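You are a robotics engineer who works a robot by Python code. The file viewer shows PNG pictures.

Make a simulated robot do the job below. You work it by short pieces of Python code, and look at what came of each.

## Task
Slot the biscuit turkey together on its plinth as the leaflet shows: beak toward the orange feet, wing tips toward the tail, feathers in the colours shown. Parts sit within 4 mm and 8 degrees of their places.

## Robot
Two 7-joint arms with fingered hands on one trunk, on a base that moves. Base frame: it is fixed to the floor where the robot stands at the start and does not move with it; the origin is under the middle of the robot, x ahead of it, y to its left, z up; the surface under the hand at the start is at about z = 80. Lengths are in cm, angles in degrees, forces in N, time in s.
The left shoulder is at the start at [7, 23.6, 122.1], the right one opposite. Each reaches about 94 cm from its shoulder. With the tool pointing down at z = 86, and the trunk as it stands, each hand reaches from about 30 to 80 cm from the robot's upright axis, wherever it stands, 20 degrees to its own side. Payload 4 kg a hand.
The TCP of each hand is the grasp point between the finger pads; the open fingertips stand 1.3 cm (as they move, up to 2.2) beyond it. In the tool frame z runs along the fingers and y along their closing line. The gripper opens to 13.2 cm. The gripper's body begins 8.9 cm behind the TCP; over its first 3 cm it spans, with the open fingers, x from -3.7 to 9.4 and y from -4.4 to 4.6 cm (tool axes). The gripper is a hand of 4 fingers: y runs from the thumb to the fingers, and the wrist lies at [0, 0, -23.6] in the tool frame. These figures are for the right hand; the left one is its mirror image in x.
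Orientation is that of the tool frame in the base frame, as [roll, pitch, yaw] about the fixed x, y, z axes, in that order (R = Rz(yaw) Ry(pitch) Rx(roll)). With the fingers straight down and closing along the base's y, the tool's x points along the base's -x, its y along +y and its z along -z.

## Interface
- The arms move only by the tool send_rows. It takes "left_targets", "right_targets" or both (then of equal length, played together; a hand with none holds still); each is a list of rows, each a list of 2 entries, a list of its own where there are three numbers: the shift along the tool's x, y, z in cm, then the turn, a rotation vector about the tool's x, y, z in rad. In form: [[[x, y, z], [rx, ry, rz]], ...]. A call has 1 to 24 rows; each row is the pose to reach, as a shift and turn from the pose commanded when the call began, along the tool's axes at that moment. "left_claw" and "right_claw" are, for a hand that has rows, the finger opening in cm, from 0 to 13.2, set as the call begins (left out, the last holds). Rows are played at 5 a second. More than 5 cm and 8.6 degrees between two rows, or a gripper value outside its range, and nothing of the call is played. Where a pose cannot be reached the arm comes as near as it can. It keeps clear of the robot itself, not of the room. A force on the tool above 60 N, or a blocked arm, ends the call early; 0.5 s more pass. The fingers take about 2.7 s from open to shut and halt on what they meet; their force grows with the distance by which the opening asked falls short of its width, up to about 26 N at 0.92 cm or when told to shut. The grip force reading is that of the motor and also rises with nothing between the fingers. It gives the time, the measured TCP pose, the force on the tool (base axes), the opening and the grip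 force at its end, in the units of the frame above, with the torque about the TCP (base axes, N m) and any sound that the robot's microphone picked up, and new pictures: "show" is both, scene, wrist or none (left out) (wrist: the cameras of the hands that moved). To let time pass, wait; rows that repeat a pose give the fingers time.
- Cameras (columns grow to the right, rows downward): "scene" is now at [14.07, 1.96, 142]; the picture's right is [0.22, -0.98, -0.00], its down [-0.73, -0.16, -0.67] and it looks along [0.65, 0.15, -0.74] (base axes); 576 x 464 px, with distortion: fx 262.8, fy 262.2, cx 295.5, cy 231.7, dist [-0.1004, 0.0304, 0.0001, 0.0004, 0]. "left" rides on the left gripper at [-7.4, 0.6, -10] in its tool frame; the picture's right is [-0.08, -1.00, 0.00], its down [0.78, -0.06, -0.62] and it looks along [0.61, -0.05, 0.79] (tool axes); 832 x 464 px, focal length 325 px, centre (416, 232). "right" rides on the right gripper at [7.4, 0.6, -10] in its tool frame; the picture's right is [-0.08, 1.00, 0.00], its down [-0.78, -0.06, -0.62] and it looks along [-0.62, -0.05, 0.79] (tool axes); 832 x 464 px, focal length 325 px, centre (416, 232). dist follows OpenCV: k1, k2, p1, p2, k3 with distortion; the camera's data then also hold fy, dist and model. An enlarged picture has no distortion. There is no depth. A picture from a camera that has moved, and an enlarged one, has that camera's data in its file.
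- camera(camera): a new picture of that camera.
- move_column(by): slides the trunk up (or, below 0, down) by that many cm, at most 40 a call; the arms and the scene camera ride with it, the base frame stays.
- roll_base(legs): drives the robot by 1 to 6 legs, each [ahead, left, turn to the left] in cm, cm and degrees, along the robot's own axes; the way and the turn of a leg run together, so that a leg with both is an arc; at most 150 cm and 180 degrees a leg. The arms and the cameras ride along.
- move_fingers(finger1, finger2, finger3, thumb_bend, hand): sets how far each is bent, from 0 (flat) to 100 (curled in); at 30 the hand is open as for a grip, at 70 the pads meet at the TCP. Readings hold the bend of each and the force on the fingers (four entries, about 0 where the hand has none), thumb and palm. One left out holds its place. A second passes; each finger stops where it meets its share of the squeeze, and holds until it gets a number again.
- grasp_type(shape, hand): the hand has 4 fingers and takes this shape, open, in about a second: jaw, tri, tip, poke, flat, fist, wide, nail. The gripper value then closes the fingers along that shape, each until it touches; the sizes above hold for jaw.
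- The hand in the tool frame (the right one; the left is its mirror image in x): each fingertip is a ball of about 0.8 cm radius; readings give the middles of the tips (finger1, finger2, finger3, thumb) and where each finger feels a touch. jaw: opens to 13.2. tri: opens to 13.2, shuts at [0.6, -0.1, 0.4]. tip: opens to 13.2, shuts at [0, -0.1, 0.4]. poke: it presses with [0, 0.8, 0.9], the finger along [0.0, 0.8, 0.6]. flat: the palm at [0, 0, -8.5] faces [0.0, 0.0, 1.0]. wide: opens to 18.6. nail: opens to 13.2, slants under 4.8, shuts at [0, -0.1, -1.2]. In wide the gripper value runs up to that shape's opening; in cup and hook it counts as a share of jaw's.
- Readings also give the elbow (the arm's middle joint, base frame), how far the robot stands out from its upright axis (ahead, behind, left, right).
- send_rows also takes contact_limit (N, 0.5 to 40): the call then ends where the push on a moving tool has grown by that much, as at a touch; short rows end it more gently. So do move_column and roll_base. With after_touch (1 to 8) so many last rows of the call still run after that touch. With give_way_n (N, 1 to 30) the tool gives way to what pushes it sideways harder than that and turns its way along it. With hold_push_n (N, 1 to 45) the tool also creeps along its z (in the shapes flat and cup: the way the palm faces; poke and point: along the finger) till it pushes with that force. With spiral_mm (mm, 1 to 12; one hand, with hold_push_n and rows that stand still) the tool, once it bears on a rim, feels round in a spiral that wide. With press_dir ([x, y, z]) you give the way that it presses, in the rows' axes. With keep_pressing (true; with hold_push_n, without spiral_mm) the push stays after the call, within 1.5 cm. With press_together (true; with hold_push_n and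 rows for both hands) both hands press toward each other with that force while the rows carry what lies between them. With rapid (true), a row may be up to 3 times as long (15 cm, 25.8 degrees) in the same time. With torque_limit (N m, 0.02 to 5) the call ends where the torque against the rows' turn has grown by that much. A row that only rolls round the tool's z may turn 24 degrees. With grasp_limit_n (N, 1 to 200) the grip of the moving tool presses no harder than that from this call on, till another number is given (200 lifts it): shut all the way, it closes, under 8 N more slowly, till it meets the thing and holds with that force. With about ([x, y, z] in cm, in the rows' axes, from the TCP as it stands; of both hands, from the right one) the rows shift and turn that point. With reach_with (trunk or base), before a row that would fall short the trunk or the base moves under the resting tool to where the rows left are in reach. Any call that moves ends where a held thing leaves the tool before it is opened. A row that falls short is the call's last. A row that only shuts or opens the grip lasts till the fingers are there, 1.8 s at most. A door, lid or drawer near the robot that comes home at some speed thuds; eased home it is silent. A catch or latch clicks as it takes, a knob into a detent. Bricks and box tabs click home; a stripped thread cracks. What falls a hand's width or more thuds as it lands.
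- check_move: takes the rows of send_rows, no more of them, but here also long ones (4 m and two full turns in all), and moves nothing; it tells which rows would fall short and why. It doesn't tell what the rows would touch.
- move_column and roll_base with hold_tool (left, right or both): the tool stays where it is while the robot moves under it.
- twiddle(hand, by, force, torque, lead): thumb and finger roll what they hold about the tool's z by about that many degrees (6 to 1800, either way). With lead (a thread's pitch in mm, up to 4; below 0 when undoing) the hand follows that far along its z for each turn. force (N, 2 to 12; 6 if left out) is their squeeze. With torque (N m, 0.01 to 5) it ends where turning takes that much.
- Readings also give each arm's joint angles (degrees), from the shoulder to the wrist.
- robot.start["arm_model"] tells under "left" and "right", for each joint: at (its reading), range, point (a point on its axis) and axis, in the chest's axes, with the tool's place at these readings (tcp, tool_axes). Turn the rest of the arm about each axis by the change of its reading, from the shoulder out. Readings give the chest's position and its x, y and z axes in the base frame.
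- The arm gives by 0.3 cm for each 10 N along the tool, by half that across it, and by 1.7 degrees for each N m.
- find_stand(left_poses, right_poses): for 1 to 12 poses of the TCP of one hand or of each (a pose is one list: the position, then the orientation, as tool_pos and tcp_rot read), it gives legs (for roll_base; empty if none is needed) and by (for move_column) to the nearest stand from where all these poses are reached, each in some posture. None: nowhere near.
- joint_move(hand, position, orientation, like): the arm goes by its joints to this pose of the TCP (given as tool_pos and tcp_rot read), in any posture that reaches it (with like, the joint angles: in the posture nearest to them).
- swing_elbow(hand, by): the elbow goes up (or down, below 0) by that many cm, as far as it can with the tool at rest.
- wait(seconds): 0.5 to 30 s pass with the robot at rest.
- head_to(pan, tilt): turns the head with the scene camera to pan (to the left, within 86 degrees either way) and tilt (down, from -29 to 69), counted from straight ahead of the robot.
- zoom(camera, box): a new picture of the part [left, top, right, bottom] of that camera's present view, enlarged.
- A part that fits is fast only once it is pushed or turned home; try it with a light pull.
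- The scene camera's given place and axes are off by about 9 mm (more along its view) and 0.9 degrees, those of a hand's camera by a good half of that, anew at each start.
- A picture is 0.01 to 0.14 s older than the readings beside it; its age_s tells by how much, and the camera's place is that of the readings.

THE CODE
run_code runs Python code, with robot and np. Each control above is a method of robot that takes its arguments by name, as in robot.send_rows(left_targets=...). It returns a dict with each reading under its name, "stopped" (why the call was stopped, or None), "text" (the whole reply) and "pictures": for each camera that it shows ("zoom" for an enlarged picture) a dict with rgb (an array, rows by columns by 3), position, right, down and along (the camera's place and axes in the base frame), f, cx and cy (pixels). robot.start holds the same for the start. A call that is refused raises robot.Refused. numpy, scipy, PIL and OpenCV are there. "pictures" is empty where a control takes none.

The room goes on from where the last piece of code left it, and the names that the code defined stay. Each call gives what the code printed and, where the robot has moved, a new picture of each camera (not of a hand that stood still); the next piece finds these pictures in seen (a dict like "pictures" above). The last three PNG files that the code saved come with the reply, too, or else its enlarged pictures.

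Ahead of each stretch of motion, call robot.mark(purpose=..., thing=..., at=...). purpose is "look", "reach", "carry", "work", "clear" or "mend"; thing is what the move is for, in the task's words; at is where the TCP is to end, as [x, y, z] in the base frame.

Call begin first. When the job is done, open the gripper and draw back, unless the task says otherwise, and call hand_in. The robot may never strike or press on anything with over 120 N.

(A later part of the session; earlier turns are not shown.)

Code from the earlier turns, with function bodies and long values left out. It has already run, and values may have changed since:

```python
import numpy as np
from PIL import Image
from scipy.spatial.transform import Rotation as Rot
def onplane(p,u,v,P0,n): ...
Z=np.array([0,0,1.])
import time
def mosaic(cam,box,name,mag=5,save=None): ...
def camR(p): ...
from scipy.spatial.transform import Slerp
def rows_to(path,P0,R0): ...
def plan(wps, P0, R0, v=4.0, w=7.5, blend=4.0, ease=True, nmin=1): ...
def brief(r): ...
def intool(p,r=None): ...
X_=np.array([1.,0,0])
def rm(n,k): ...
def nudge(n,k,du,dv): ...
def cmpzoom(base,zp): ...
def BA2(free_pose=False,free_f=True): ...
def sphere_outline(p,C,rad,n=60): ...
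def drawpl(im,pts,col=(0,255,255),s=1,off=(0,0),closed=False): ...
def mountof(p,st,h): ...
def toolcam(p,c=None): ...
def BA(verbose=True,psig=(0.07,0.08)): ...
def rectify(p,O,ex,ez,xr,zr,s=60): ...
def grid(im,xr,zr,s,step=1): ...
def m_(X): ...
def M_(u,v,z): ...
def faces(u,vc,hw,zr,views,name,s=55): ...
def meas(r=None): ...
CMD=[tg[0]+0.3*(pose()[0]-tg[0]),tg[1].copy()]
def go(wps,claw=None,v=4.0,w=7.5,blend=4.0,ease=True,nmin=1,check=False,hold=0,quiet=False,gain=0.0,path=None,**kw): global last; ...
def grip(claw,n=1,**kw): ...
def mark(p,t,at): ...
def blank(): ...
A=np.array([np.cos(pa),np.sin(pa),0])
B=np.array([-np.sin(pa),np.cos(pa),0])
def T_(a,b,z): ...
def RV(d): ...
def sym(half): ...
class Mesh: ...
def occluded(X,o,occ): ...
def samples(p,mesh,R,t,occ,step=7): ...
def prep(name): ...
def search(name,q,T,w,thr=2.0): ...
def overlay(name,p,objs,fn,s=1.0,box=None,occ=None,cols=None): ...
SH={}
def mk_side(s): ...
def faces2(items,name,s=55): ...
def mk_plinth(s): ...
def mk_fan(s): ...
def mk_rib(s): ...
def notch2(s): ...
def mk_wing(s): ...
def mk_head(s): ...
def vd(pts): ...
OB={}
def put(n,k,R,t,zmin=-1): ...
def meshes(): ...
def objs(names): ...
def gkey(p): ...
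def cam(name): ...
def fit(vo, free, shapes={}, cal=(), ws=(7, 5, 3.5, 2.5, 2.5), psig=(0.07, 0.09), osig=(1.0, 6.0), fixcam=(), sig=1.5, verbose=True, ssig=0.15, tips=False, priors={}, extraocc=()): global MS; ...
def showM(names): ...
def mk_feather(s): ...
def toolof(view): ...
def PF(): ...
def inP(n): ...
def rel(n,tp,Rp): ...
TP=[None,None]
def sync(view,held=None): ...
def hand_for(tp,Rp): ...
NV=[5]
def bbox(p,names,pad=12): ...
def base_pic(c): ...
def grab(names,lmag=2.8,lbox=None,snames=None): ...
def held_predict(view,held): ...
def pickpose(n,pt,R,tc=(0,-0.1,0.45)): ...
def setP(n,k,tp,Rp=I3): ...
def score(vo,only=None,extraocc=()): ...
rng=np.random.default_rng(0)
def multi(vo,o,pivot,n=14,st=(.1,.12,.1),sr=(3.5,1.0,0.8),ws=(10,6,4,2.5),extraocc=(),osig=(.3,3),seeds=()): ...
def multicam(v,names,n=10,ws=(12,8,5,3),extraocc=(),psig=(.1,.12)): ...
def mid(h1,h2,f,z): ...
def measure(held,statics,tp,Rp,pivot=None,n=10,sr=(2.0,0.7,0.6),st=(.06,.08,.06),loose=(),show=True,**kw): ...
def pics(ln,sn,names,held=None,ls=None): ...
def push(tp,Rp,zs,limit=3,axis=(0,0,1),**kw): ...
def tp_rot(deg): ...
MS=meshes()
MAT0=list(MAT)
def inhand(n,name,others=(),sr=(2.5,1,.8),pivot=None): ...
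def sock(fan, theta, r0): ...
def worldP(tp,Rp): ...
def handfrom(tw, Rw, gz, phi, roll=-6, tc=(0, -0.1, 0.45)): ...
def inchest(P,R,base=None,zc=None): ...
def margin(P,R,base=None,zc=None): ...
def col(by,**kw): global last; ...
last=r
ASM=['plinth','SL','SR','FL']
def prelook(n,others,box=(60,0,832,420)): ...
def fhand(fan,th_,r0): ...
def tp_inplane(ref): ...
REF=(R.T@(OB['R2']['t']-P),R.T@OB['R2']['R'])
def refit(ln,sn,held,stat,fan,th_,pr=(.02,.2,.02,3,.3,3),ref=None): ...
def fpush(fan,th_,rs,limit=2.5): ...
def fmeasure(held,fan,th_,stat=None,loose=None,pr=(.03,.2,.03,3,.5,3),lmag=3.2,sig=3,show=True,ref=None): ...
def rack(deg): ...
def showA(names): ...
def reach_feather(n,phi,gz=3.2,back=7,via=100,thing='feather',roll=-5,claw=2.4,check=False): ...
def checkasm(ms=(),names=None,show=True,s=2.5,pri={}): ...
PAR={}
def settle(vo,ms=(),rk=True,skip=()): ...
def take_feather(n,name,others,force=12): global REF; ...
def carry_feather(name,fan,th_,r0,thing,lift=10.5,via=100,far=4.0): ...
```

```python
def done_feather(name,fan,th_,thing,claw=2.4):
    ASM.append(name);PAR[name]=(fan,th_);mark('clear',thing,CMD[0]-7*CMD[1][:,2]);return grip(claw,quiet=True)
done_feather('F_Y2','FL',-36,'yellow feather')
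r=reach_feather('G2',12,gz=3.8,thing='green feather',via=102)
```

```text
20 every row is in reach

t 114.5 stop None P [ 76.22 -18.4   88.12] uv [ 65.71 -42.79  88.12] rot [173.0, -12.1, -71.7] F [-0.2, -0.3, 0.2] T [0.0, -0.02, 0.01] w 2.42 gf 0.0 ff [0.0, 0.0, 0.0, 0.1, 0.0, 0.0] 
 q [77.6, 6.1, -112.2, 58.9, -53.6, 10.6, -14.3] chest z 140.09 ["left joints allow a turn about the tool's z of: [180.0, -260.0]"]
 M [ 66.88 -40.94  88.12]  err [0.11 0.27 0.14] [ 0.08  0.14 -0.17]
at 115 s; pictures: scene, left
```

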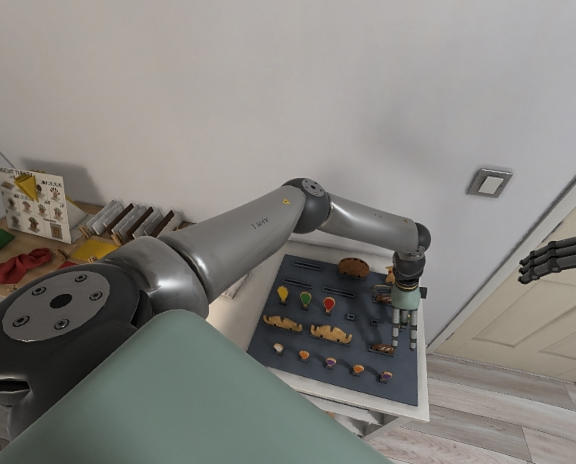

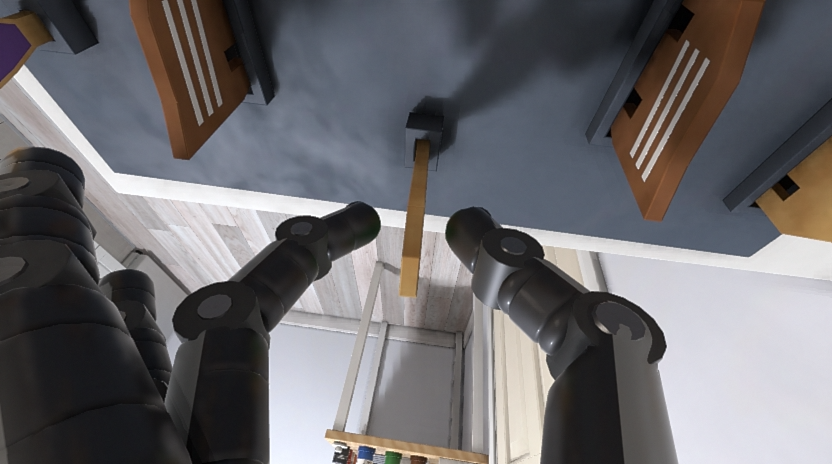

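```python
lt=toolcam(seen['left'])
for n,uv,x in [('DIP30',(139,163),-3.25),('PIP30',(86,245),-3.25),('DIP60',(272,160),-3.25),('PIP60',(160,231),-3.25),('DIP70',(330,162),-3.25),('PIP70',(224,223),-3.25),('f2DIP63',(300,229),-.95),('f2PIP63',(214,306),-.95),('f2DIP70',(338,229),-.95),('f2PIP70',(252,302),-.95),('DIP1',(10,182),-3.25),('PIP1',(5,268),-3.25),('DIP10',(122,166),-3.25),('PIP10',(70,251),-3.25),('IP30',(640,255),-1.05),('MCP30',(665,338),-1.05),('IP60',(529,246),-1.05),('MCP60',(637,324),-1.05),('IP68',(483,242),-1.05),('MCP68',(589,309),-1.05)]:
    print(n,onplane(lt,*uv,X_*x,X_),end='; ')
take_feather('G2','F_G2',['wing1','wing2','head','P2'])
```

```text
DIP30 [-3.25  7.03 -1.87]; PIP30 [-3.25  5.95 -4.94]; DIP60 [-3.25  4.   -1.24]; PIP60 [-3.25  4.99 -4.45]; DIP70 [-3.25  2.48 -1.13]; PIP70 [-3.25  3.97 -4.1 ]; f2DIP63 [-0.95  3.58 -1.24]; f2PIP63 [-0.95  4.73 -4.34]; f2DIP70 [-0.95  2.42 -1.14]; f2PIP70 [-0.95  3.92 -4.18]; DIP1 [-3.25  8.93 -3.08]; PIP1 [-3.25  6.7  -5.57]; DIP10 [-3.25  7.29 -2.07]; PIP10 [-3.25  6.08 -5.11]; IP30 [-1.05 -7.12 -1.74]; MCP30 [-1.05 -5.99 -4.79]; IP60 [-1.05 -3.59 -1.59]; MCP60 [-1.05 -5.51 -4.41]; IP68 [-1.05 -2.14 -1.52]; MCP68 [-1.05 -4.46 -4.01]; cam l33 [-0.36 -0.15 -0.1   0.3  -0.94  0.53] [363, 362, 361, 188, 135]
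vision tool - CMD [-0.04  0.2   0.13] [ 0.37 -0.95  0.62]  - reading [-0.05 -0.08 -0.01] [ 0.47 -0.88  0.42]
in tool [-0.61 -0.34  4.33] up [ 0.21  0.07 -0.98] x [ 0.98 -0.01  0.21]
0.28 [0.1, 10.2, 0.0, 0.0, 10.2, 0.0] [[-2.34, 9.46, -0.62], [0.01, 0.75, 0.46], [2.33, 9.37, -0.46], [0.07, -1.02, 0.23]]
cam l34 [-0.02 -0.03 -0.13 -0.04  0.    0.02] [355, 355, 355, 355, 75]
multi F_G2 [(182, np.float64(0.0)), (182, np.float64(0.03)), (181, np.float64(0.03)), (181, np.float64(0.04)), (180, np.float64(0.05)), (180, np.float64(0.04))]
vision tool - CMD [ 0.15  0.06 -0.03] [-0.33  0.97 -0.5 ]  - reading [ 0.08 -0.03 -0.04] [ 0.14  0.09 -0.18]
in tool [-0.74 -0.35  4.17] up [ 0.22  0.07 -0.97] x [ 0.97 -0.03  0.22]
[-0.61 -0.36  4.33] [ 0.21  0.07 -0.98]
at 116 s; pictures: scene, left, a.png
```

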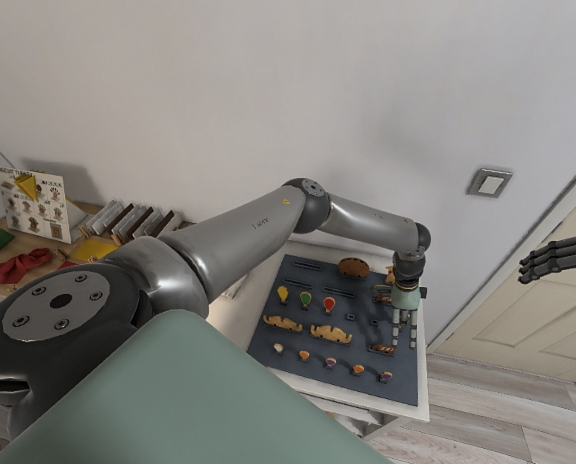

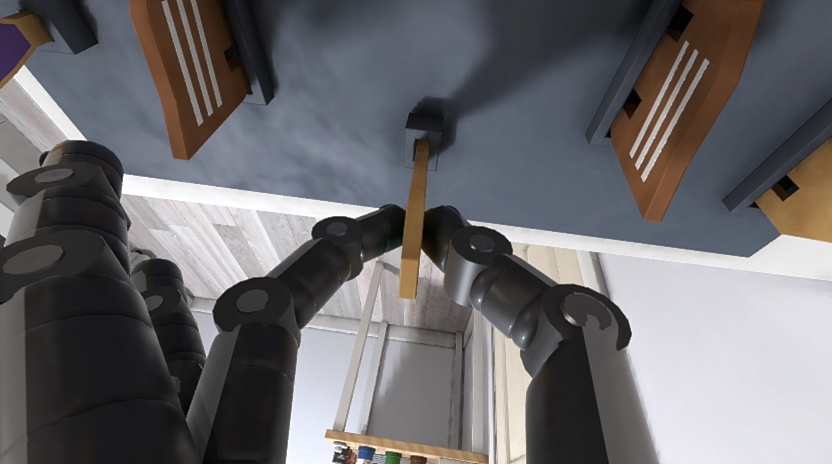

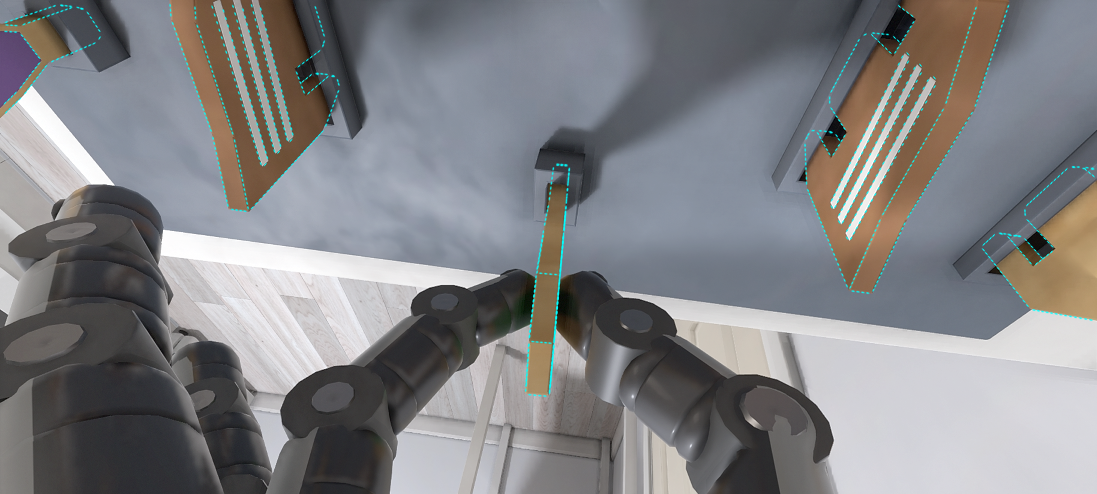

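```python
FY=np.array([[0.8,0.5,2.45,-1.13,3.95,-4.15],[2.47,.52,4.0,-1.24,5.0,-4.45],[4.95,.5,5.6,-1.65,5.65,-4.9],[7.4,.48,7.03,-1.87,5.95,-4.94],[9.4,-.5,7.9,-2.3,6.2,-5.2],[10.3,-1.2,8.9,-3.08,6.7,-5.57]])
TY=np.array([[-9.,-.5,-8,-2.3,-6.3,-5],[-7.6,.35,-7.12,-1.74,-6.0,-4.79],[-4.3,.4,-4.8,-1.7,-5.8,-4.6],[-2.7,.35,-3.59,-1.59,-5.51,-4.41],[-1.05,.3,-2.14,-1.52,-4.46,-4.01]])
def hand_spheres(tips=None):
    tips=np.array(last['left_fingertips'] if tips is None else tips);S=[];L=[]
    for i,t in enumerate(tips):
        Tb=FY if i<3 else TY;j=[np.interp(t[1],Tb[:,0],Tb[:,k]) for k in range(6)]
        pts=np.array([t,[t[0],j[2],j[3]],[t[0],j[4],j[5]],[t[0],3.3 if i<3 else -3.3,-9.3]]);r0=0.85 if i<3 else 0.95
        for k in range(3):
            for f in np.linspace(0,1,5,endpoint=False): S.append(np.r_[pts[k]+(pts[k+1]-pts[k])*f,(1.15 if f==0 and k>0 else r0+0.05*k)]);L.append('f%d.%d'%(i+1,k))
    for x in np.linspace(-3,3,5):
        for y in np.linspace(-3.6,3.6,5):
            for z_ in (-9.7,-12,-15): S.append([x,y,z_,1.1]);L.append('palm')
    for c in [(-7.9,.6,-10.7,1.9),(-5.5,.6,-11.5,1.0),(4.6,0,-11,1.3),(4.6,0,-13,1.3)]: S.append(c);L.append('cam' if c[0]<0 else 'box')
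    return np.array(S),L
def sdist(mesh,X):
    out=np.full(len(X),1e3)
    for poly,y0,y1,Rl,b,_ in mesh.pr:
        Y=X@Rl;q=Y[:,[0,2]];a=poly;d=np.roll(poly,-1,0)-a;w=q[:,None]-a[None];t=np.clip((w*d).sum(2)/np.maximum((d*d).sum(1),1e-9),0,1)
        dd=np.linalg.norm(w-t[...,None]*d,axis=2).min(1);b2=np.roll(poly,-1,0)
        cr=((a[None,:,1]>q[:,1,None])!=(b2[None,:,1]>q[:,1,None]))&(q[:,0,None]<a[None,:,0]+(q[:,1,None]-a[None,:,1])*d[None,:,0]/np.where(np.abs(d[:,1])<1e-9,1e-9,d[:,1])[None])
        dd=np.where(cr.sum(1)%2==1,-dd,dd);dy=np.maximum(min(y0,y1)-Y[:,1],Y[:,1]-max(y0,y1))
        out=np.minimum(out,np.where((dd>0)&(dy>0),np.hypot(dd,dy),np.maximum(dd,dy)))
    return out
ONMAT=[n for n in MAT0 if n not in('side1','side2','fanL','R2','Y2','G2')]
def clear(path,held=None,tips=None,names=None,sub=3,top=4,start=True):
    S,L=hand_spheres(tips);names=names or (ASM+ONMAT)
    if held:
        m=MS[OB[held]['k']];pts=[m.V[i]+(m.V[j]-m.V[i])*f for i,j in m.E for f in (0,.33,.66)];H=np.array(pts)@TP[1].T+TP[0]
        S=np.vstack([S,np.c_[H,np.zeros(len(H))]]);L=L+['held']*len(H)
    ps=([tuple(CMD)] if start else [])+list(path);res={}
    dense=[(0,)+ps[0]]
    for i in range(len(ps)-1):
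        sl=Slerp([0,1],Rot.from_matrix([ps[i][1],ps[i+1][1]]))
        for f in np.arange(1,sub+1)/sub: dense.append((i+f,ps[i][0]+(ps[i+1][0]-ps[i][0])*f,sl(f).as_matrix()))
    for s_,P,R in dense:
        Xw=S[:,:3]@R.T+P
        for n in names:
            if np.linalg.norm(OB[n]['t']-P)>32: continue
            d=sdist(MS[OB[n]['k']],(Xw-OB[n]['t'])@OB[n]['R'])-S[:,3];k=d.argmin()
            if n not in res or d[k]<res[n][0]: res[n]=(d[k],L[k],s_)
    o=sorted(res.items(),key=lambda a:a[1][0])[:top];print('clear:',['%s %.2f %s@%.1f'%((n,)+v) for n,v in o]);return o[0][1][0]
def take_feather(n,name,others,force=12):
    global REF
    r=grip(0,grasp_limit_n=force,quiet=True);print(r['left_gripper_width'],r['left_finger forces'],r['left_fingertips'])
    NV[0]+=1;ln='l%d'%NV[0];put(name,OB[n]['k'],OB[n]['R'],OB[n]['t']);mosaic('left',[0,0,832,400],ln,2.2)
    multicam(ln,list(others),n=6,extraocc=[name]);sync(ln,name);REF=(TP[0].copy(),TP[1].copy())
    multi({ln:[name]},name,TP[1].T@(np.array([0,-.1,.45])-TP[0]),n=14,sr=(2.5,.1,2),st=(.01,.1,.01),osig=(.1,3));sync(ln,name);tp_inplane(REF);held_predict(ln,name)
    overlay(ln,cam(ln),objs([name]+list(others)),'a.png',0.6)
    if n in ONMAT: ONMAT.remove(n)
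P,R=toolof('l34');REF=(R.T@(OB['G2']['t']-P),R.T@OB['G2']['R']);tp_inplane(REF);print(TP[0])
def carry_feather(name,fan,th_,r0,thing,lift=10.5,far=3.0,front=4,side=-6,dry=False):
    P,R=CMD;ax=OB[name]['R'][:,2]
    up=(P+lift*ax,R);hv=fhand(fan,th_,r0);ab=fhand(fan,th_,r0+far)
    w1=mid(up,ab,0.85,ab[0][2]+0.5);w1=(ab[0]-front*A+side*B+0.5*Z,w1[1])
    wps=[up,w1,ab,hv]
    d=clear(plan(wps,*CMD,4.0,7.5,3),name);go(wps,check=True)
    if dry or d<0.4: print('NOT MOVED');return
    mark('carry',thing,hv[0]);return go(wps,v=4.0,blend=3)
r=carry_feather('F_G2','FL',-12,10.3,'green feather')
if r: ln,sn=fmeasure('F_G2','FL',-12)
```

```text
[-0.6  -0.36  4.31]
clear: ['FL 0.74 held@21.0', 'F_Y2 1.03 held@19.0', 'wing2 1.77 f1.0@0.0', 'wing1 4.15 f4.2@0.0']
21 every row is in reach

t 121.7 stop None P [ 69.57  43.89 102.14] uv [ 80.23  18.15 102.14] rot [175.8, 0.0, -80.2] F [-0.7, 0.5, 0.4] T [0.02, -0.01, 0.0] w 0.22 gf 11.8 ff [0.1, 10.4, 0.0, 0.0, 10.4, 0.0] 
 q [100.9, 62.8, -125.2, 61.4, -73.6, 17.2, -79.7] chest z 140.31 ["left joints allow a turn about the tool's z of: [100.0, -250.0]"]
 M [ 79.69  20.38 102.14]  err [ 0.03 -0.34 -0.23] [-0.01  0.31  0.01]
cam l35 [-0.06 -0.25  0.07  0.2  -0.05 -0.09] [356, 355, 355, 354, 350]
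multi F_G2 [(277, np.float64(0.0)), (277, np.float64(0.0)), (277, np.float64(0.0)), (276, np.float64(0.0)), (276, np.float64(0.01)), (275, np.float64(0.01))]
l35 [-0.05 -0.2   0.03  0.09 -0.02 -0.03] plinth:129/0.43 SL:151/0.34 SR:196/0.91 FL:224/0.21 F_Y2:84/0.74 F_G2:419/0.53
s35 [-0.01 -0.   -0.   -0.01 -0.01  0.01] plinth:177/0.24 SL:73/0.29 SR:69/0.47 FL:113/0.19 F_R2:62/0.54 F_Y2:36/1.19 F_G2:27/0.41
vision tool - CMD [ 0.09 -0.28 -0.22] [-0.4  -0.08  0.01]  - reading [-0.05  0.03  0.01] [-0.09 -0.04 -0.  ]
in tool [-0.6  -0.37  4.29] up [ 0.21  0.08 -0.98] x [ 0.98 -0.02  0.2 ]
FL [ 4.21 -0.02  5.63] [-0.06  0.17  0.01]
stem tip [0.41 0.07 7.58] origin [ 0.4   0.04 10.18] rot [ 0.61 -0.46 -0.48]
at 122 s; pictures: scene, left, a.png
```

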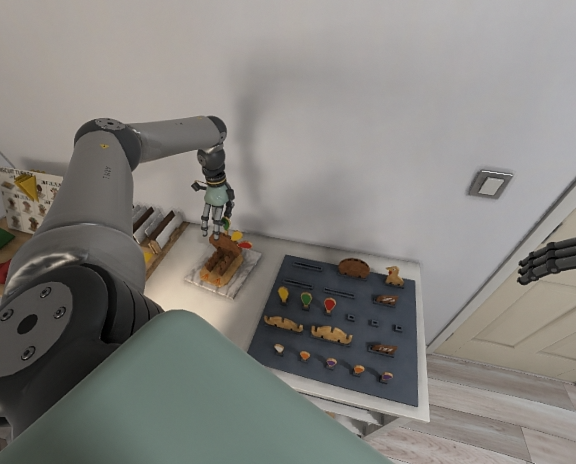

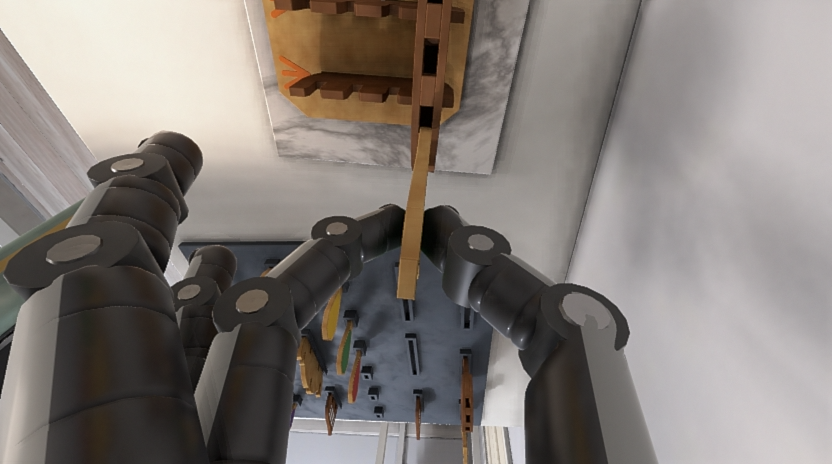

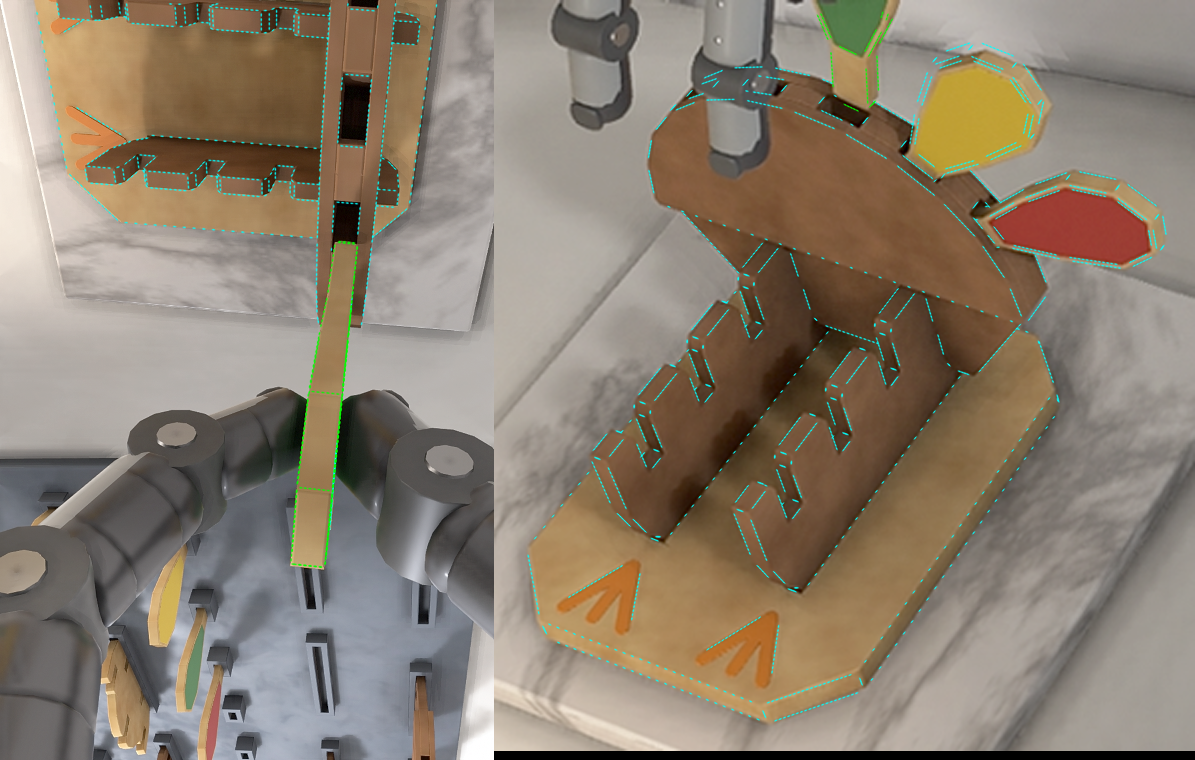

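```python
SH['fL']['cx']=SH['fS']['cx']=0.001;MS=meshes()
mark('work','green feather',fhand('FL',-12,7.2)[0])
r=fpush('FL',-12,(10.15,10.0,9.75,9.5,9.2,8.8,8.4,8.0,7.6,7.3,7.15),limit=2.2)
settle({ln:ASM,sn:ASM},['F_Y2'],rk=False)
ln,sn=fmeasure('F_G2','FL',-12,pr=(.1,.2,.1,3,2,3))
```

```text
t 124.3 stop None P [69.29 45.06 99.39] uv [80.36 19.35 99.39] rot [175.3, 0.6, -79.7] F [0.2, -0.8, 0.6] T [0.02, -0.03, -0.02] w 0.26 gf 12.2 ff [0.1, 10.6, 0.1, 0.0, 10.7, 0.1] 
 q [96.4, 61.4, -125.5, 57.7, -70.4, 18.3, -80.2] chest z 140.31 ["left joints allow a turn about the tool's z of: [100.0, -260.0]"]
 M [79.79 21.58 99.39]  err [0.   0.18 0.12] [-0.03 -0.25  0.08]
multi F_Y2 [(140, np.float64(0.0)), (140, np.float64(0.01)), (138, np.float64(0.03)), (132, np.float64(0.15)), (132, np.float64(0.14)), (131, np.float64(0.12))]
SL [ 0.08  2.57 -0.91] [-0.05 -0.04 -0.05]
SR [ 0.09 -2.58 -0.9 ] [-0.13 -0.08  0.22]
FL [4.22 0.01 5.61] [0.13 0.03 0.01]
F_R2 in socket [ 0.08 -0.05  7.3 ] [0.73 2.97 0.7 ]
F_Y2 in socket [0.11 0.06 7.31] [ 0.87  3.06 -0.32]
cam l36 [-0.05 -0.02  0.04  0.04  0.05 -0.09] [539, 519, 516, 516, 514]
multi F_G2 [(223, np.float64(0.0)), (175, np.float64(0.1)), (140, np.float64(0.12)), (130, np.float64(0.11)), (113, np.float64(0.17)), (89, np.float64(0.34))]
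l36 [-0.06 -0.03  0.04  0.05  0.01 -0.09] plinth:165/0.25 SL:226/0.25 SR:229/0.56 FL:282/0.18 F_Y2:100/0.93 F_G2:333/0.27
s36 [-0.01 -0.   -0.    0.    0.01 -0.  ] plinth:175/0.25 SL:74/0.31 SR:65/0.46 FL:102/0.21 F_R2:63/0.40 F_Y2:48/0.57 F_G2:52/0.49
vision tool - CMD [-0.15  0.09  0.13] [ 0.22  0.07 -0.17]  - reading [-0.1  -0.08  0.01] [-0.01 -0.   -0.08]
in tool [-0.57 -0.43  4.25] up [ 0.2   0.1  -0.97] x [ 0.98 -0.03  0.2 ]
FL [4.22 0.01 5.61] [ 0.07  0.15 -0.08]
stem tip [-0.12  0.    4.71] origin [-0.11 -0.05  7.32] rot [1.13 0.08 0.16]
at 124 s; pictures: scene, left, a.png
```

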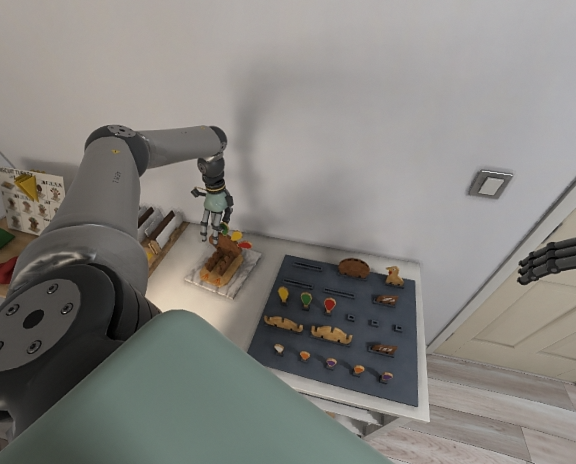

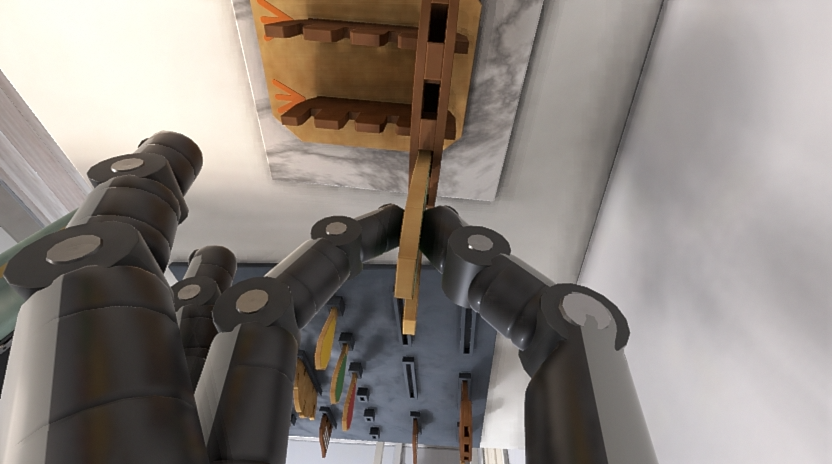

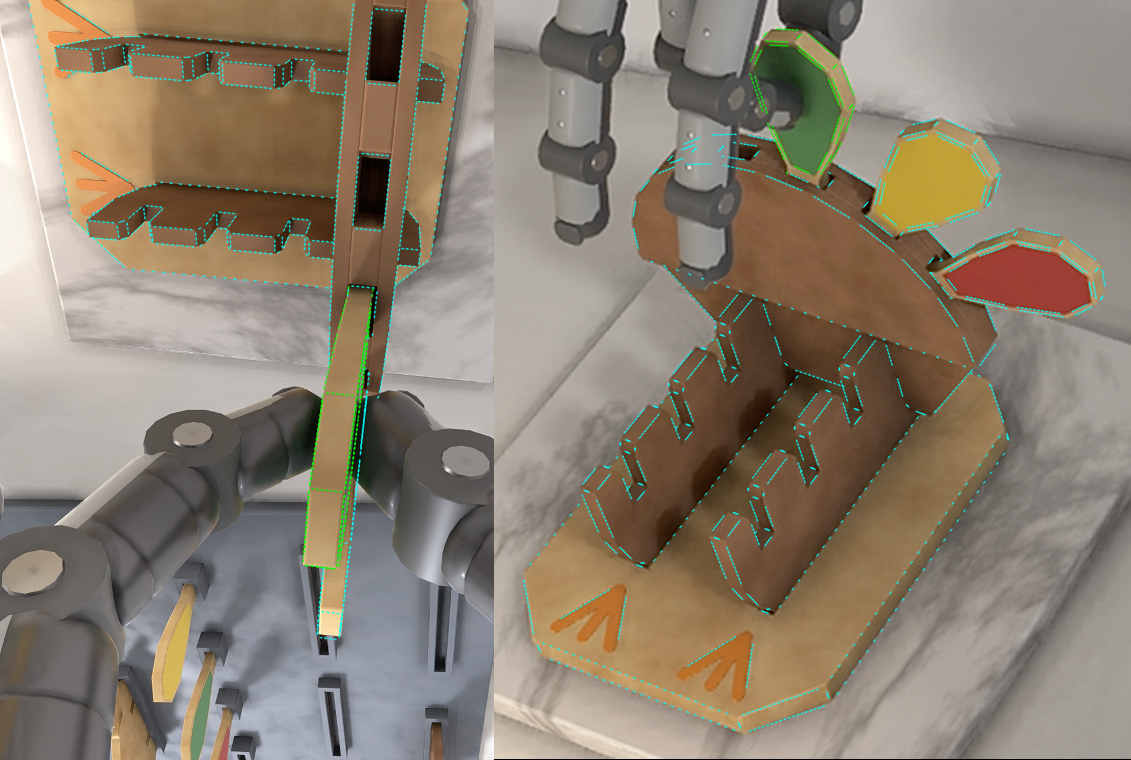

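```python
TIP_OPEN=[[-2.3,10.3,-1.2],[0,2,.55],[2.3,10.3,-1.2],[0,-2.16,.36]];TIP_SHUT=[[-2.3,9.0,-.25],[0,.8,.5],[2.3,9.0,-.25],[0,-1.05,.3]]
def matcheck(names,box,ms=()):
    NV[0]+=1;sn='s%d'%NV[0];mosaic('scene',box,sn,6)
    fit({sn:[n for n in names if n not in ms]},[],ws=(6,4,3),extraocc=ms,verbose=False)
    for o in ms: multi({sn:names},o,[0,0,0.5],n=12,st=(.1,.03,.01),sr=(3,.3,.3),osig=(.1,2))
    showM(ms);overlay(sn,cam(sn),objs(names),'b.png',2)
matcheck(['rib1','rib2','W','O1','P1','Y1','G1','R1'],[258,282,354,359],['rib2'])
def reach_feather(n,phi,gz=3.2,back=7,via=100,thing='feather',roll=-5,claw=2.4,dry=False):
    g=handfrom(OB[n]['t'],OB[n]['R'],gz,phi,roll=roll);P,R=CMD
    b=(P-back*R[:,2],R);ab=(g[0]+7.5*Z-2*g[1][:,2],g[1])
    wps=[b,mid(b,ab,0.5,max(via,b[0][2])),ab,g]
    d=clear(plan(wps,*CMD,4.2,7.5,3),tips=TIP_OPEN);d2=clear([g],tips=TIP_SHUT,names=[o for o in ONMAT if o!=n],start=False);go(wps,check=True)
    if dry or d<0.2 or d2<0.3: print('NOT MOVED');return
    mark('reach',thing,g[0]);return go(wps,claw=claw,v=4.2,blend=3)
done_feather('F_G2','FL',-12,'green feather')
r=reach_feather('G1',-12,gz=3.8,thing='green feather',via=104)
```

```text
multi rib2 [(80, np.float64(0.0)), (22, np.float64(0.11)), (21, np.float64(0.13)), (20, np.float64(0.08)), (20, np.float64(0.12)), (18, np.float64(0.04))]
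rib2 [ 58.1  -20.79  80.87] [-8.49  0.38 -0.05]
clear: ['F_G2 0.65 f2.0@1.3', 'G1 0.79 f4.0@12.7', 'F_Y2 2.97 f4.0@0.0', 'rib1 3.06 f1.0@14.0']
clear: ['rib1 1.84 f1.0@0.0', 'rib2 2.34 f3.0@0.0', 'R1 4.70 f4.1@0.0', 'Y1 4.93 f4.0@0.0']
15 every row is in reach

t 129.8 stop None P [67.01  9.88 87.99] uv [ 66.46 -13.06  87.99] rot [172.9, 12.2, -72.6] F [0.7, -0.7, 0.9] T [0.03, 0.03, -0.02] w 2.46 gf 0.1 ff [0.0, 0.1, 0.0, 0.0, 0.1, 0.0] 
 q [84.8, 30.1, -123.5, 84.1, -67.1, 2.4, -15.3] chest z 139.98 ["left joints allow a turn about the tool's z of: [160.0, -190.0]"]
 M [ 66.8  -11.19  87.99]  err [-0.02 -0.13  0.02] [-0.03  0.16 -0.08]
at 130 s; pictures: scene, left, b.png
```

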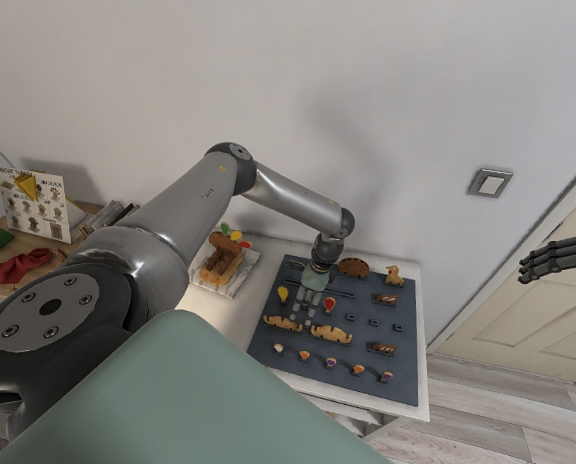

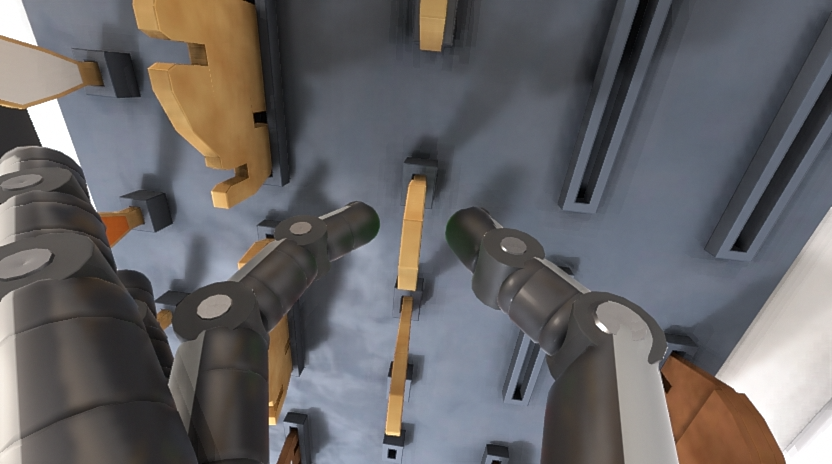

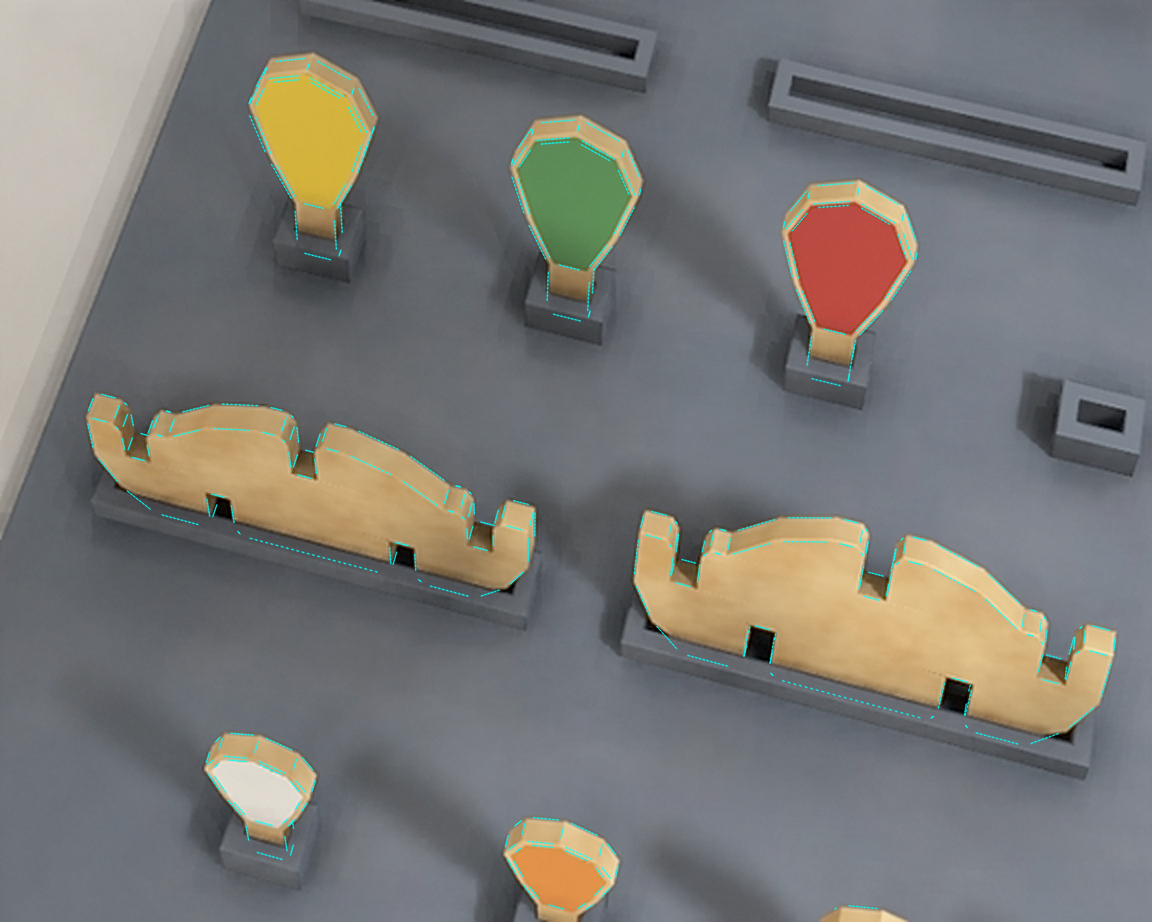

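```python
take_feather('G1','F_G1',['rib1','W','O1','fanS'])
r=carry_feather('F_G1','FL',12,10.3,'green feather',side=-3)
if r: ln,sn=fmeasure('F_G1','FL',12)
```

```text
0.15 [0.0, 8.1, 0.1, 0.0, 8.0, 0.0] [[-2.32, 9.92, -1.0], [0.0, 0.76, 0.51], [2.33, 9.9, -0.96], [-0.06, -1.21, 0.32]]
cam l38 [-0.02 -0.05 -0.11  0.07  0.1  -0.02] [314, 314, 314, 313, 313]
vision tool - CMD [ 0.13  0.08 -0.08] [-0.1   0.1   0.09]  - reading [ 0.   -0.02 -0.04] [ 0.05  0.14 -0.01]
in tool [ 0.8  -0.28  4.09] up [-0.21  0.09 -0.97] x [ 0.98  0.02 -0.21]
multi F_G1 [(141, np.float64(0.0)), (140, np.float64(0.0)), (103, np.float64(0.04)), (88, np.float64(0.6)), (75, np.float64(0.17)), (70, np.float64(0.13))]
vision tool - CMD [0. 0. 0.] [0. 0. 0.]  - reading [ 0.   -0.02 -0.04] [ 0.05  0.14 -0.01]
in tool [ 0.71 -0.3   3.99] up [-0.2   0.04 -0.98] x [ 0.98  0.02 -0.2 ]
clear: ['FL 0.74 held@16.0', 'F_G2 1.41 held@14.3', 'rib1 2.65 f1.0@0.0', 'Y1 2.97 held@5.0']
15 every row is in reach

t 135.1 stop None P [ 68.32  49.91 102.27] uv [ 81.06  24.24 102.27] rot [177.7, 0.1, -78.3] F [0.2, 0.2, 0.4] T [-0.01, -0.01, 0.0] w 0.24 gf 12.2 ff [0.0, 10.7, 0.0, 0.0, 10.8, 0.0] 
 q [102.1, 63.6, -130.2, 52.5, -71.2, 21.8, -86.4] chest z 139.86 ["left joints allow a turn about the tool's z of: [90.0, -270.0]"]
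 M [ 80.35  26.5  102.27]  err [0.07 0.04 0.13] [ 0.11 -0.01 -0.16]
cam l39 [-0.03 -0.11  0.08  0.21  0.05 -0.05] [554, 554, 554, 553, 553]
multi F_G1 [(155, np.float64(0.0)), (155, np.float64(0.0)), (155, np.float64(0.0)), (151, np.float64(0.22)), (136, np.float64(0.01)), (108, np.float64(0.21))]
l39 [-0.03 -0.05  0.06  0.09  0.04 -0.09] plinth:246/0.27 SL:197/0.48 SR:188/0.58 FL:214/0.21 F_Y2:67/0.93 F_G2:120/0.21 F_G1:270/0.48
s39 [-0.01 -0.01  0.01 -0.01 -0.01  0.02] plinth:180/0.27 SL:73/0.28 SR:68/0.47 FL:120/0.28 F_R2:63/0.32 F_Y2:51/0.55 F_G2:28/1.03 F_G1:13/1.36
vision tool - CMD [0.01 0.16 0.07] [ 0.05 -0.24 -0.02]  - reading [-0.05  0.09 -0.06] [ 0.01 -0.14 -0.17]
in tool [ 0.82 -0.21  4.08] up [-0.21  0.04 -0.98] x [ 0.98  0.03 -0.21]
FL [4.23 0.02 5.61] [ 0.06  0.1  -0.08]
stem tip [-0.09 -0.06  7.8 ] origin [-0.09 -0.06 10.4 ] rot [ 0.05 -0.01 -0.63]
at 135 s; pictures: scene, left, a.png
```

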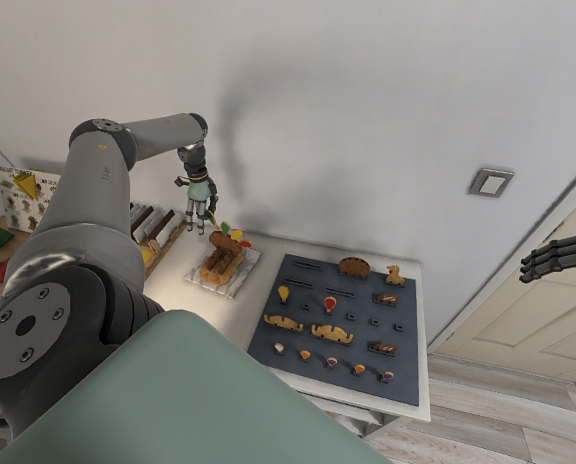

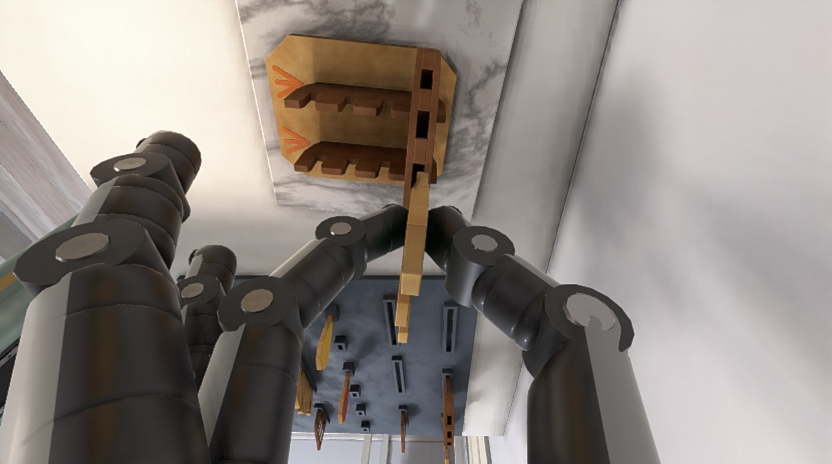

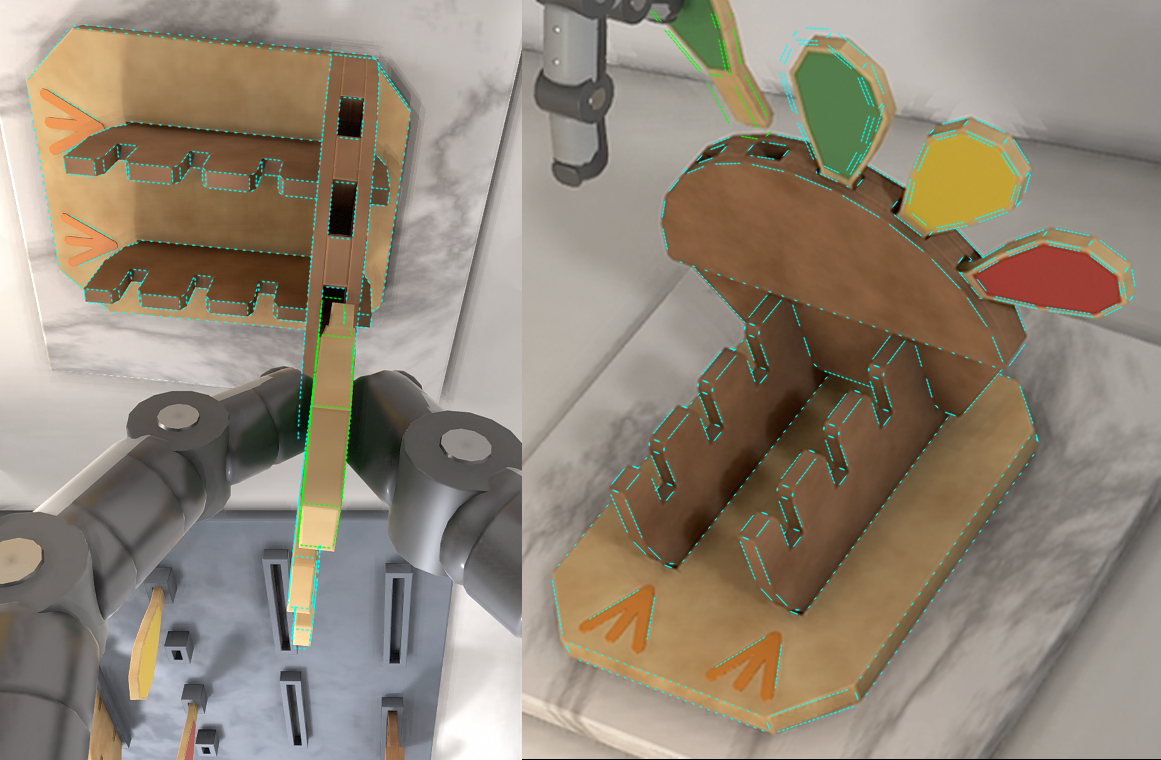

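```python
def gridfit(vo,held,ln,T0,tilts=np.arange(-5,5.1,1.0),yaws=(-2.5,0,2.5),pr=(.03,.2,.03,3,.5,3),keep=6,rots=(0,)):
    # T0: reference pose in tool frame; try leans about the pinch
    P,R=toolof(ln);tips=np.array(last['left_fingertips']);pv=(tips[1]+tips[3])/2;res=[]
    oth=list({a for v in vo for a in vo[v] if a!=held})
    for ti in tilts:
      for ro in rots:
        for yw in yaws:
            dR=T0[1]@RV([ti,ro,yw])@T0[1].T;t=pv+dR@(T0[0]-pv);Rr=dR@T0[1]
            OB[held]['t']=P+R@t;OB[held]['R']=R@Rr
            fit({v:[held] for v in vo},[held],ws=(7,4,2.5),fixcam=list(vo),priors={held:(pr[0],.1,pr[2],1,pr[4],1.5)},verbose=False,extraocc=oth,sig=3)
            res.append((score(vo,[held]),OB[held]['R'].copy(),OB[held]['t'].copy(),ti,yw,ro))
    res.sort(key=lambda a:-a[0]);OB[held]['R'],OB[held]['t']=res[0][1:3]
    print('grid',[(round(s),float(ti),yw,ro,round(float(np.linalg.norm(t-res[0][2])),2)) for s,_,t,ti,yw,ro in res[:keep]])
def report(held,fan,th_):
    tp,Rp=sock(fan,th_,0);t,R=inP(held);sl=SH[OB[held]['k']]['sl']
    print('stem tip',np.round(Rp.T@(t+R@np.array([0,0,-sl])-tp),3),'origin',np.round(Rp.T@(t-tp),3),'rot',np.degrees(Rot.from_matrix(Rp.T@R).as_rotvec()))
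def pics2(ln,sn,names,held):
    cols=[1 if n==held else 0 for n in names]
    b=bbox(cam(ln),[held],70);a=overlay(ln,cam(ln),objs(names),None,min(2,800/(b[3]-b[1])),b,cols=cols)
    b=bbox(cam(sn),names,10);s=min(3.5,800/(b[3]-b[1]),900/(b[2]-b[0]))
    b=overlay(sn,cam(sn),objs(names),None,s,b,cols=cols);H=max(a.shape[0],b.shape[0])
    Image.fromarray(np.hstack([np.pad(i,((0,H-i.shape[0]),(0,0),(0,0))) for i in (a,b)])).save('a.png')
t0=time.time()
settle({ln:ASM,sn:ASM},['F_G2'],rk=False)
vo={ln:ASM+['F_G1'],sn:ASM+['F_G1']}
gridfit(vo,'F_G1',ln,REF);sync(ln,'F_G1');report('F_G1','FL',12);pics2(ln,sn,ASM+['F_G1'],'F_G1');print(time.time()-t0)
```

```text
multi F_G2 [(123, np.float64(0.0)), (108, np.float64(0.1)), (108, np.float64(0.1)), (108, np.float64(0.11)), (105, np.float64(0.08)), (71, np.float64(0.06))]
SL [ 0.08  2.59 -0.91] [-0.02 -0.03  0.01]
SR [ 0.08 -2.57 -0.91] [-0.1  -0.08  0.26]
FL [4.24 0.04 5.6 ] [ 0.08 -0.1  -0.01]
F_R2 in socket [ 0.07 -0.07  7.3 ] [0.64 3.19 0.51]
F_Y2 in socket [0.13 0.01 7.24] [-0.01  2.96 -0.25]
F_G2 in socket [ 0.18 -0.09  7.29] [ 0.63  1.03 -0.98]
grid [(83, -2.0, -2.5, 0, 0.0), (78, -3.0, -2.5, 0, 0.01), (65, -1.0, -2.5, 0, 0.01), (57, -5.0, 0, 0, 0.28), (57, -5.0, -2.5, 0, 0.28), (52, -4.0, -2.5, 0, 0.27)]
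vision tool - CMD [-0.    0.03 -0.  ] [-0.05  0.    0.05]  - reading [-0.05  0.12 -0.07] [-0.04 -0.14 -0.12]
in tool [ 0.8  -0.21  4.07] up [-0.2   0.04 -0.98] x [ 0.98  0.05 -0.2 ]
stem tip [-0.12 -0.03  7.83] origin [-0.11 -0.05 10.43] rot [ 0.44  0.41 -1.64]
2.5574791431427
at 135 s; pictures: a.png
```

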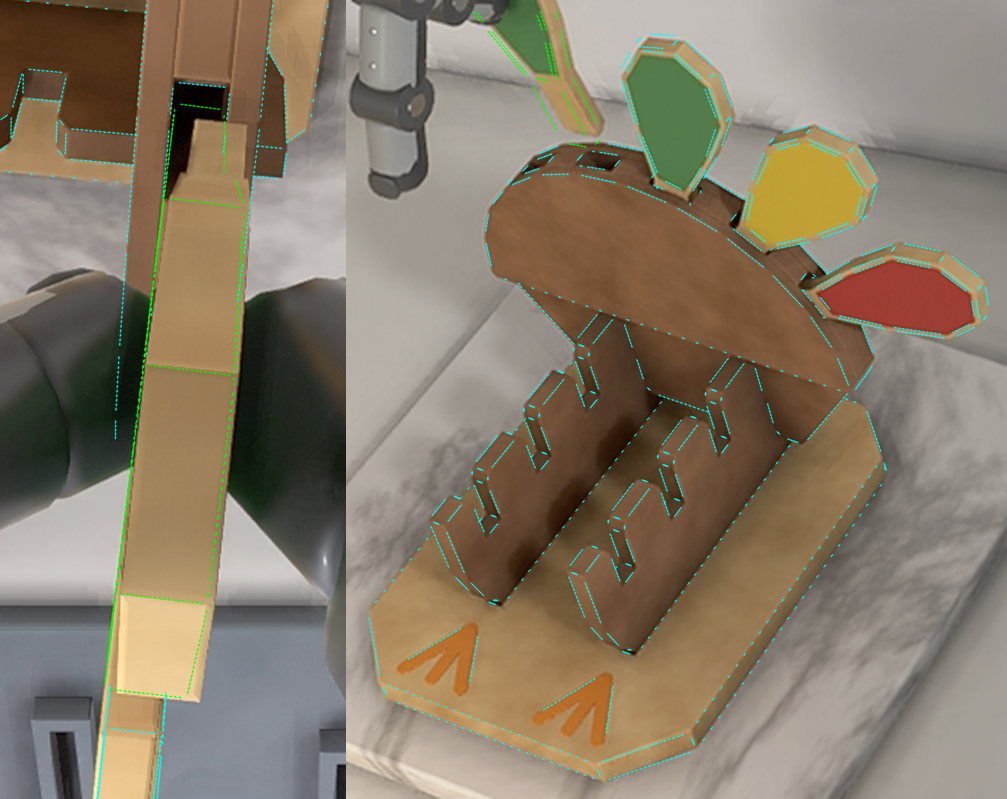

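```python
def widefit(vo,held,ln,T0,n=50,sr=(2.5,2,2),st=(.08,.1,.08),pr=(.12,.15,.12,2,2,2),ws=(9,6,4,2.5)):
    P,R=toolof(ln);tips=np.array(last['left_fingertips']);pv=(tips[1]+tips[3])/2;res=[]
    oth=list({a for v in vo for a in vo[v] if a!=held})
    def trial(R0,t0,k):
        dR=R0@RV(k*rng.normal(size=3)*sr)@R0.T;t=pv+dR@(t0-pv)+R0@(k*rng.normal(size=3)*st);Rr=dR@R0
        OB[held]['t']=P+R@t;OB[held]['R']=R@Rr
        fit({v:[held] for v in vo},[held],ws=ws,fixcam=list(vo),priors={held:pr},verbose=False,extraocc=oth,sig=2.5)
        res.append((score(vo,[held]),R.T@OB[held]['R'],R.T@(OB[held]['t']-P)))
    for i in range(n): trial(T0[1],T0[0],1 if i else 0)
    for i in range(n//3):
        b=max(res,key=lambda a:a[0]);trial(b[1],b[2],0.4)
    res.sort(key=lambda a:-a[0]);OB[held]['R'],OB[held]['t']=R@res[0][1],P+R@res[0][2]
    print('wide',[(round(s),round(float(np.linalg.norm(t-res[0][2])),2)) for s,_,t in res[:8]])
widefit(vo,'F_G1',ln,REF);sync(ln,'F_G1');report('F_G1','FL',12);pics2(ln,sn,ASM+['F_G1'],'F_G1')
```

```text
wide [(166, 0.0), (165, 0.04), (164, 0.03), (163, 0.09), (162, 0.1), (162, 0.09), (162, 0.08), (162, 0.05)]
vision tool - CMD [0. 0. 0.] [0. 0. 0.]  - reading [-0.05  0.12 -0.07] [-0.04 -0.14 -0.12]
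in tool [ 0.56 -0.21  4.  ] up [-0.18  0.04 -0.98] x [ 0.98  0.03 -0.17]
stem tip [-0.42 -0.05  7.95] origin [-0.33 -0.05 10.55] rot [ 0.05  1.81 -0.65]
at 135 s; pictures: a.png
```

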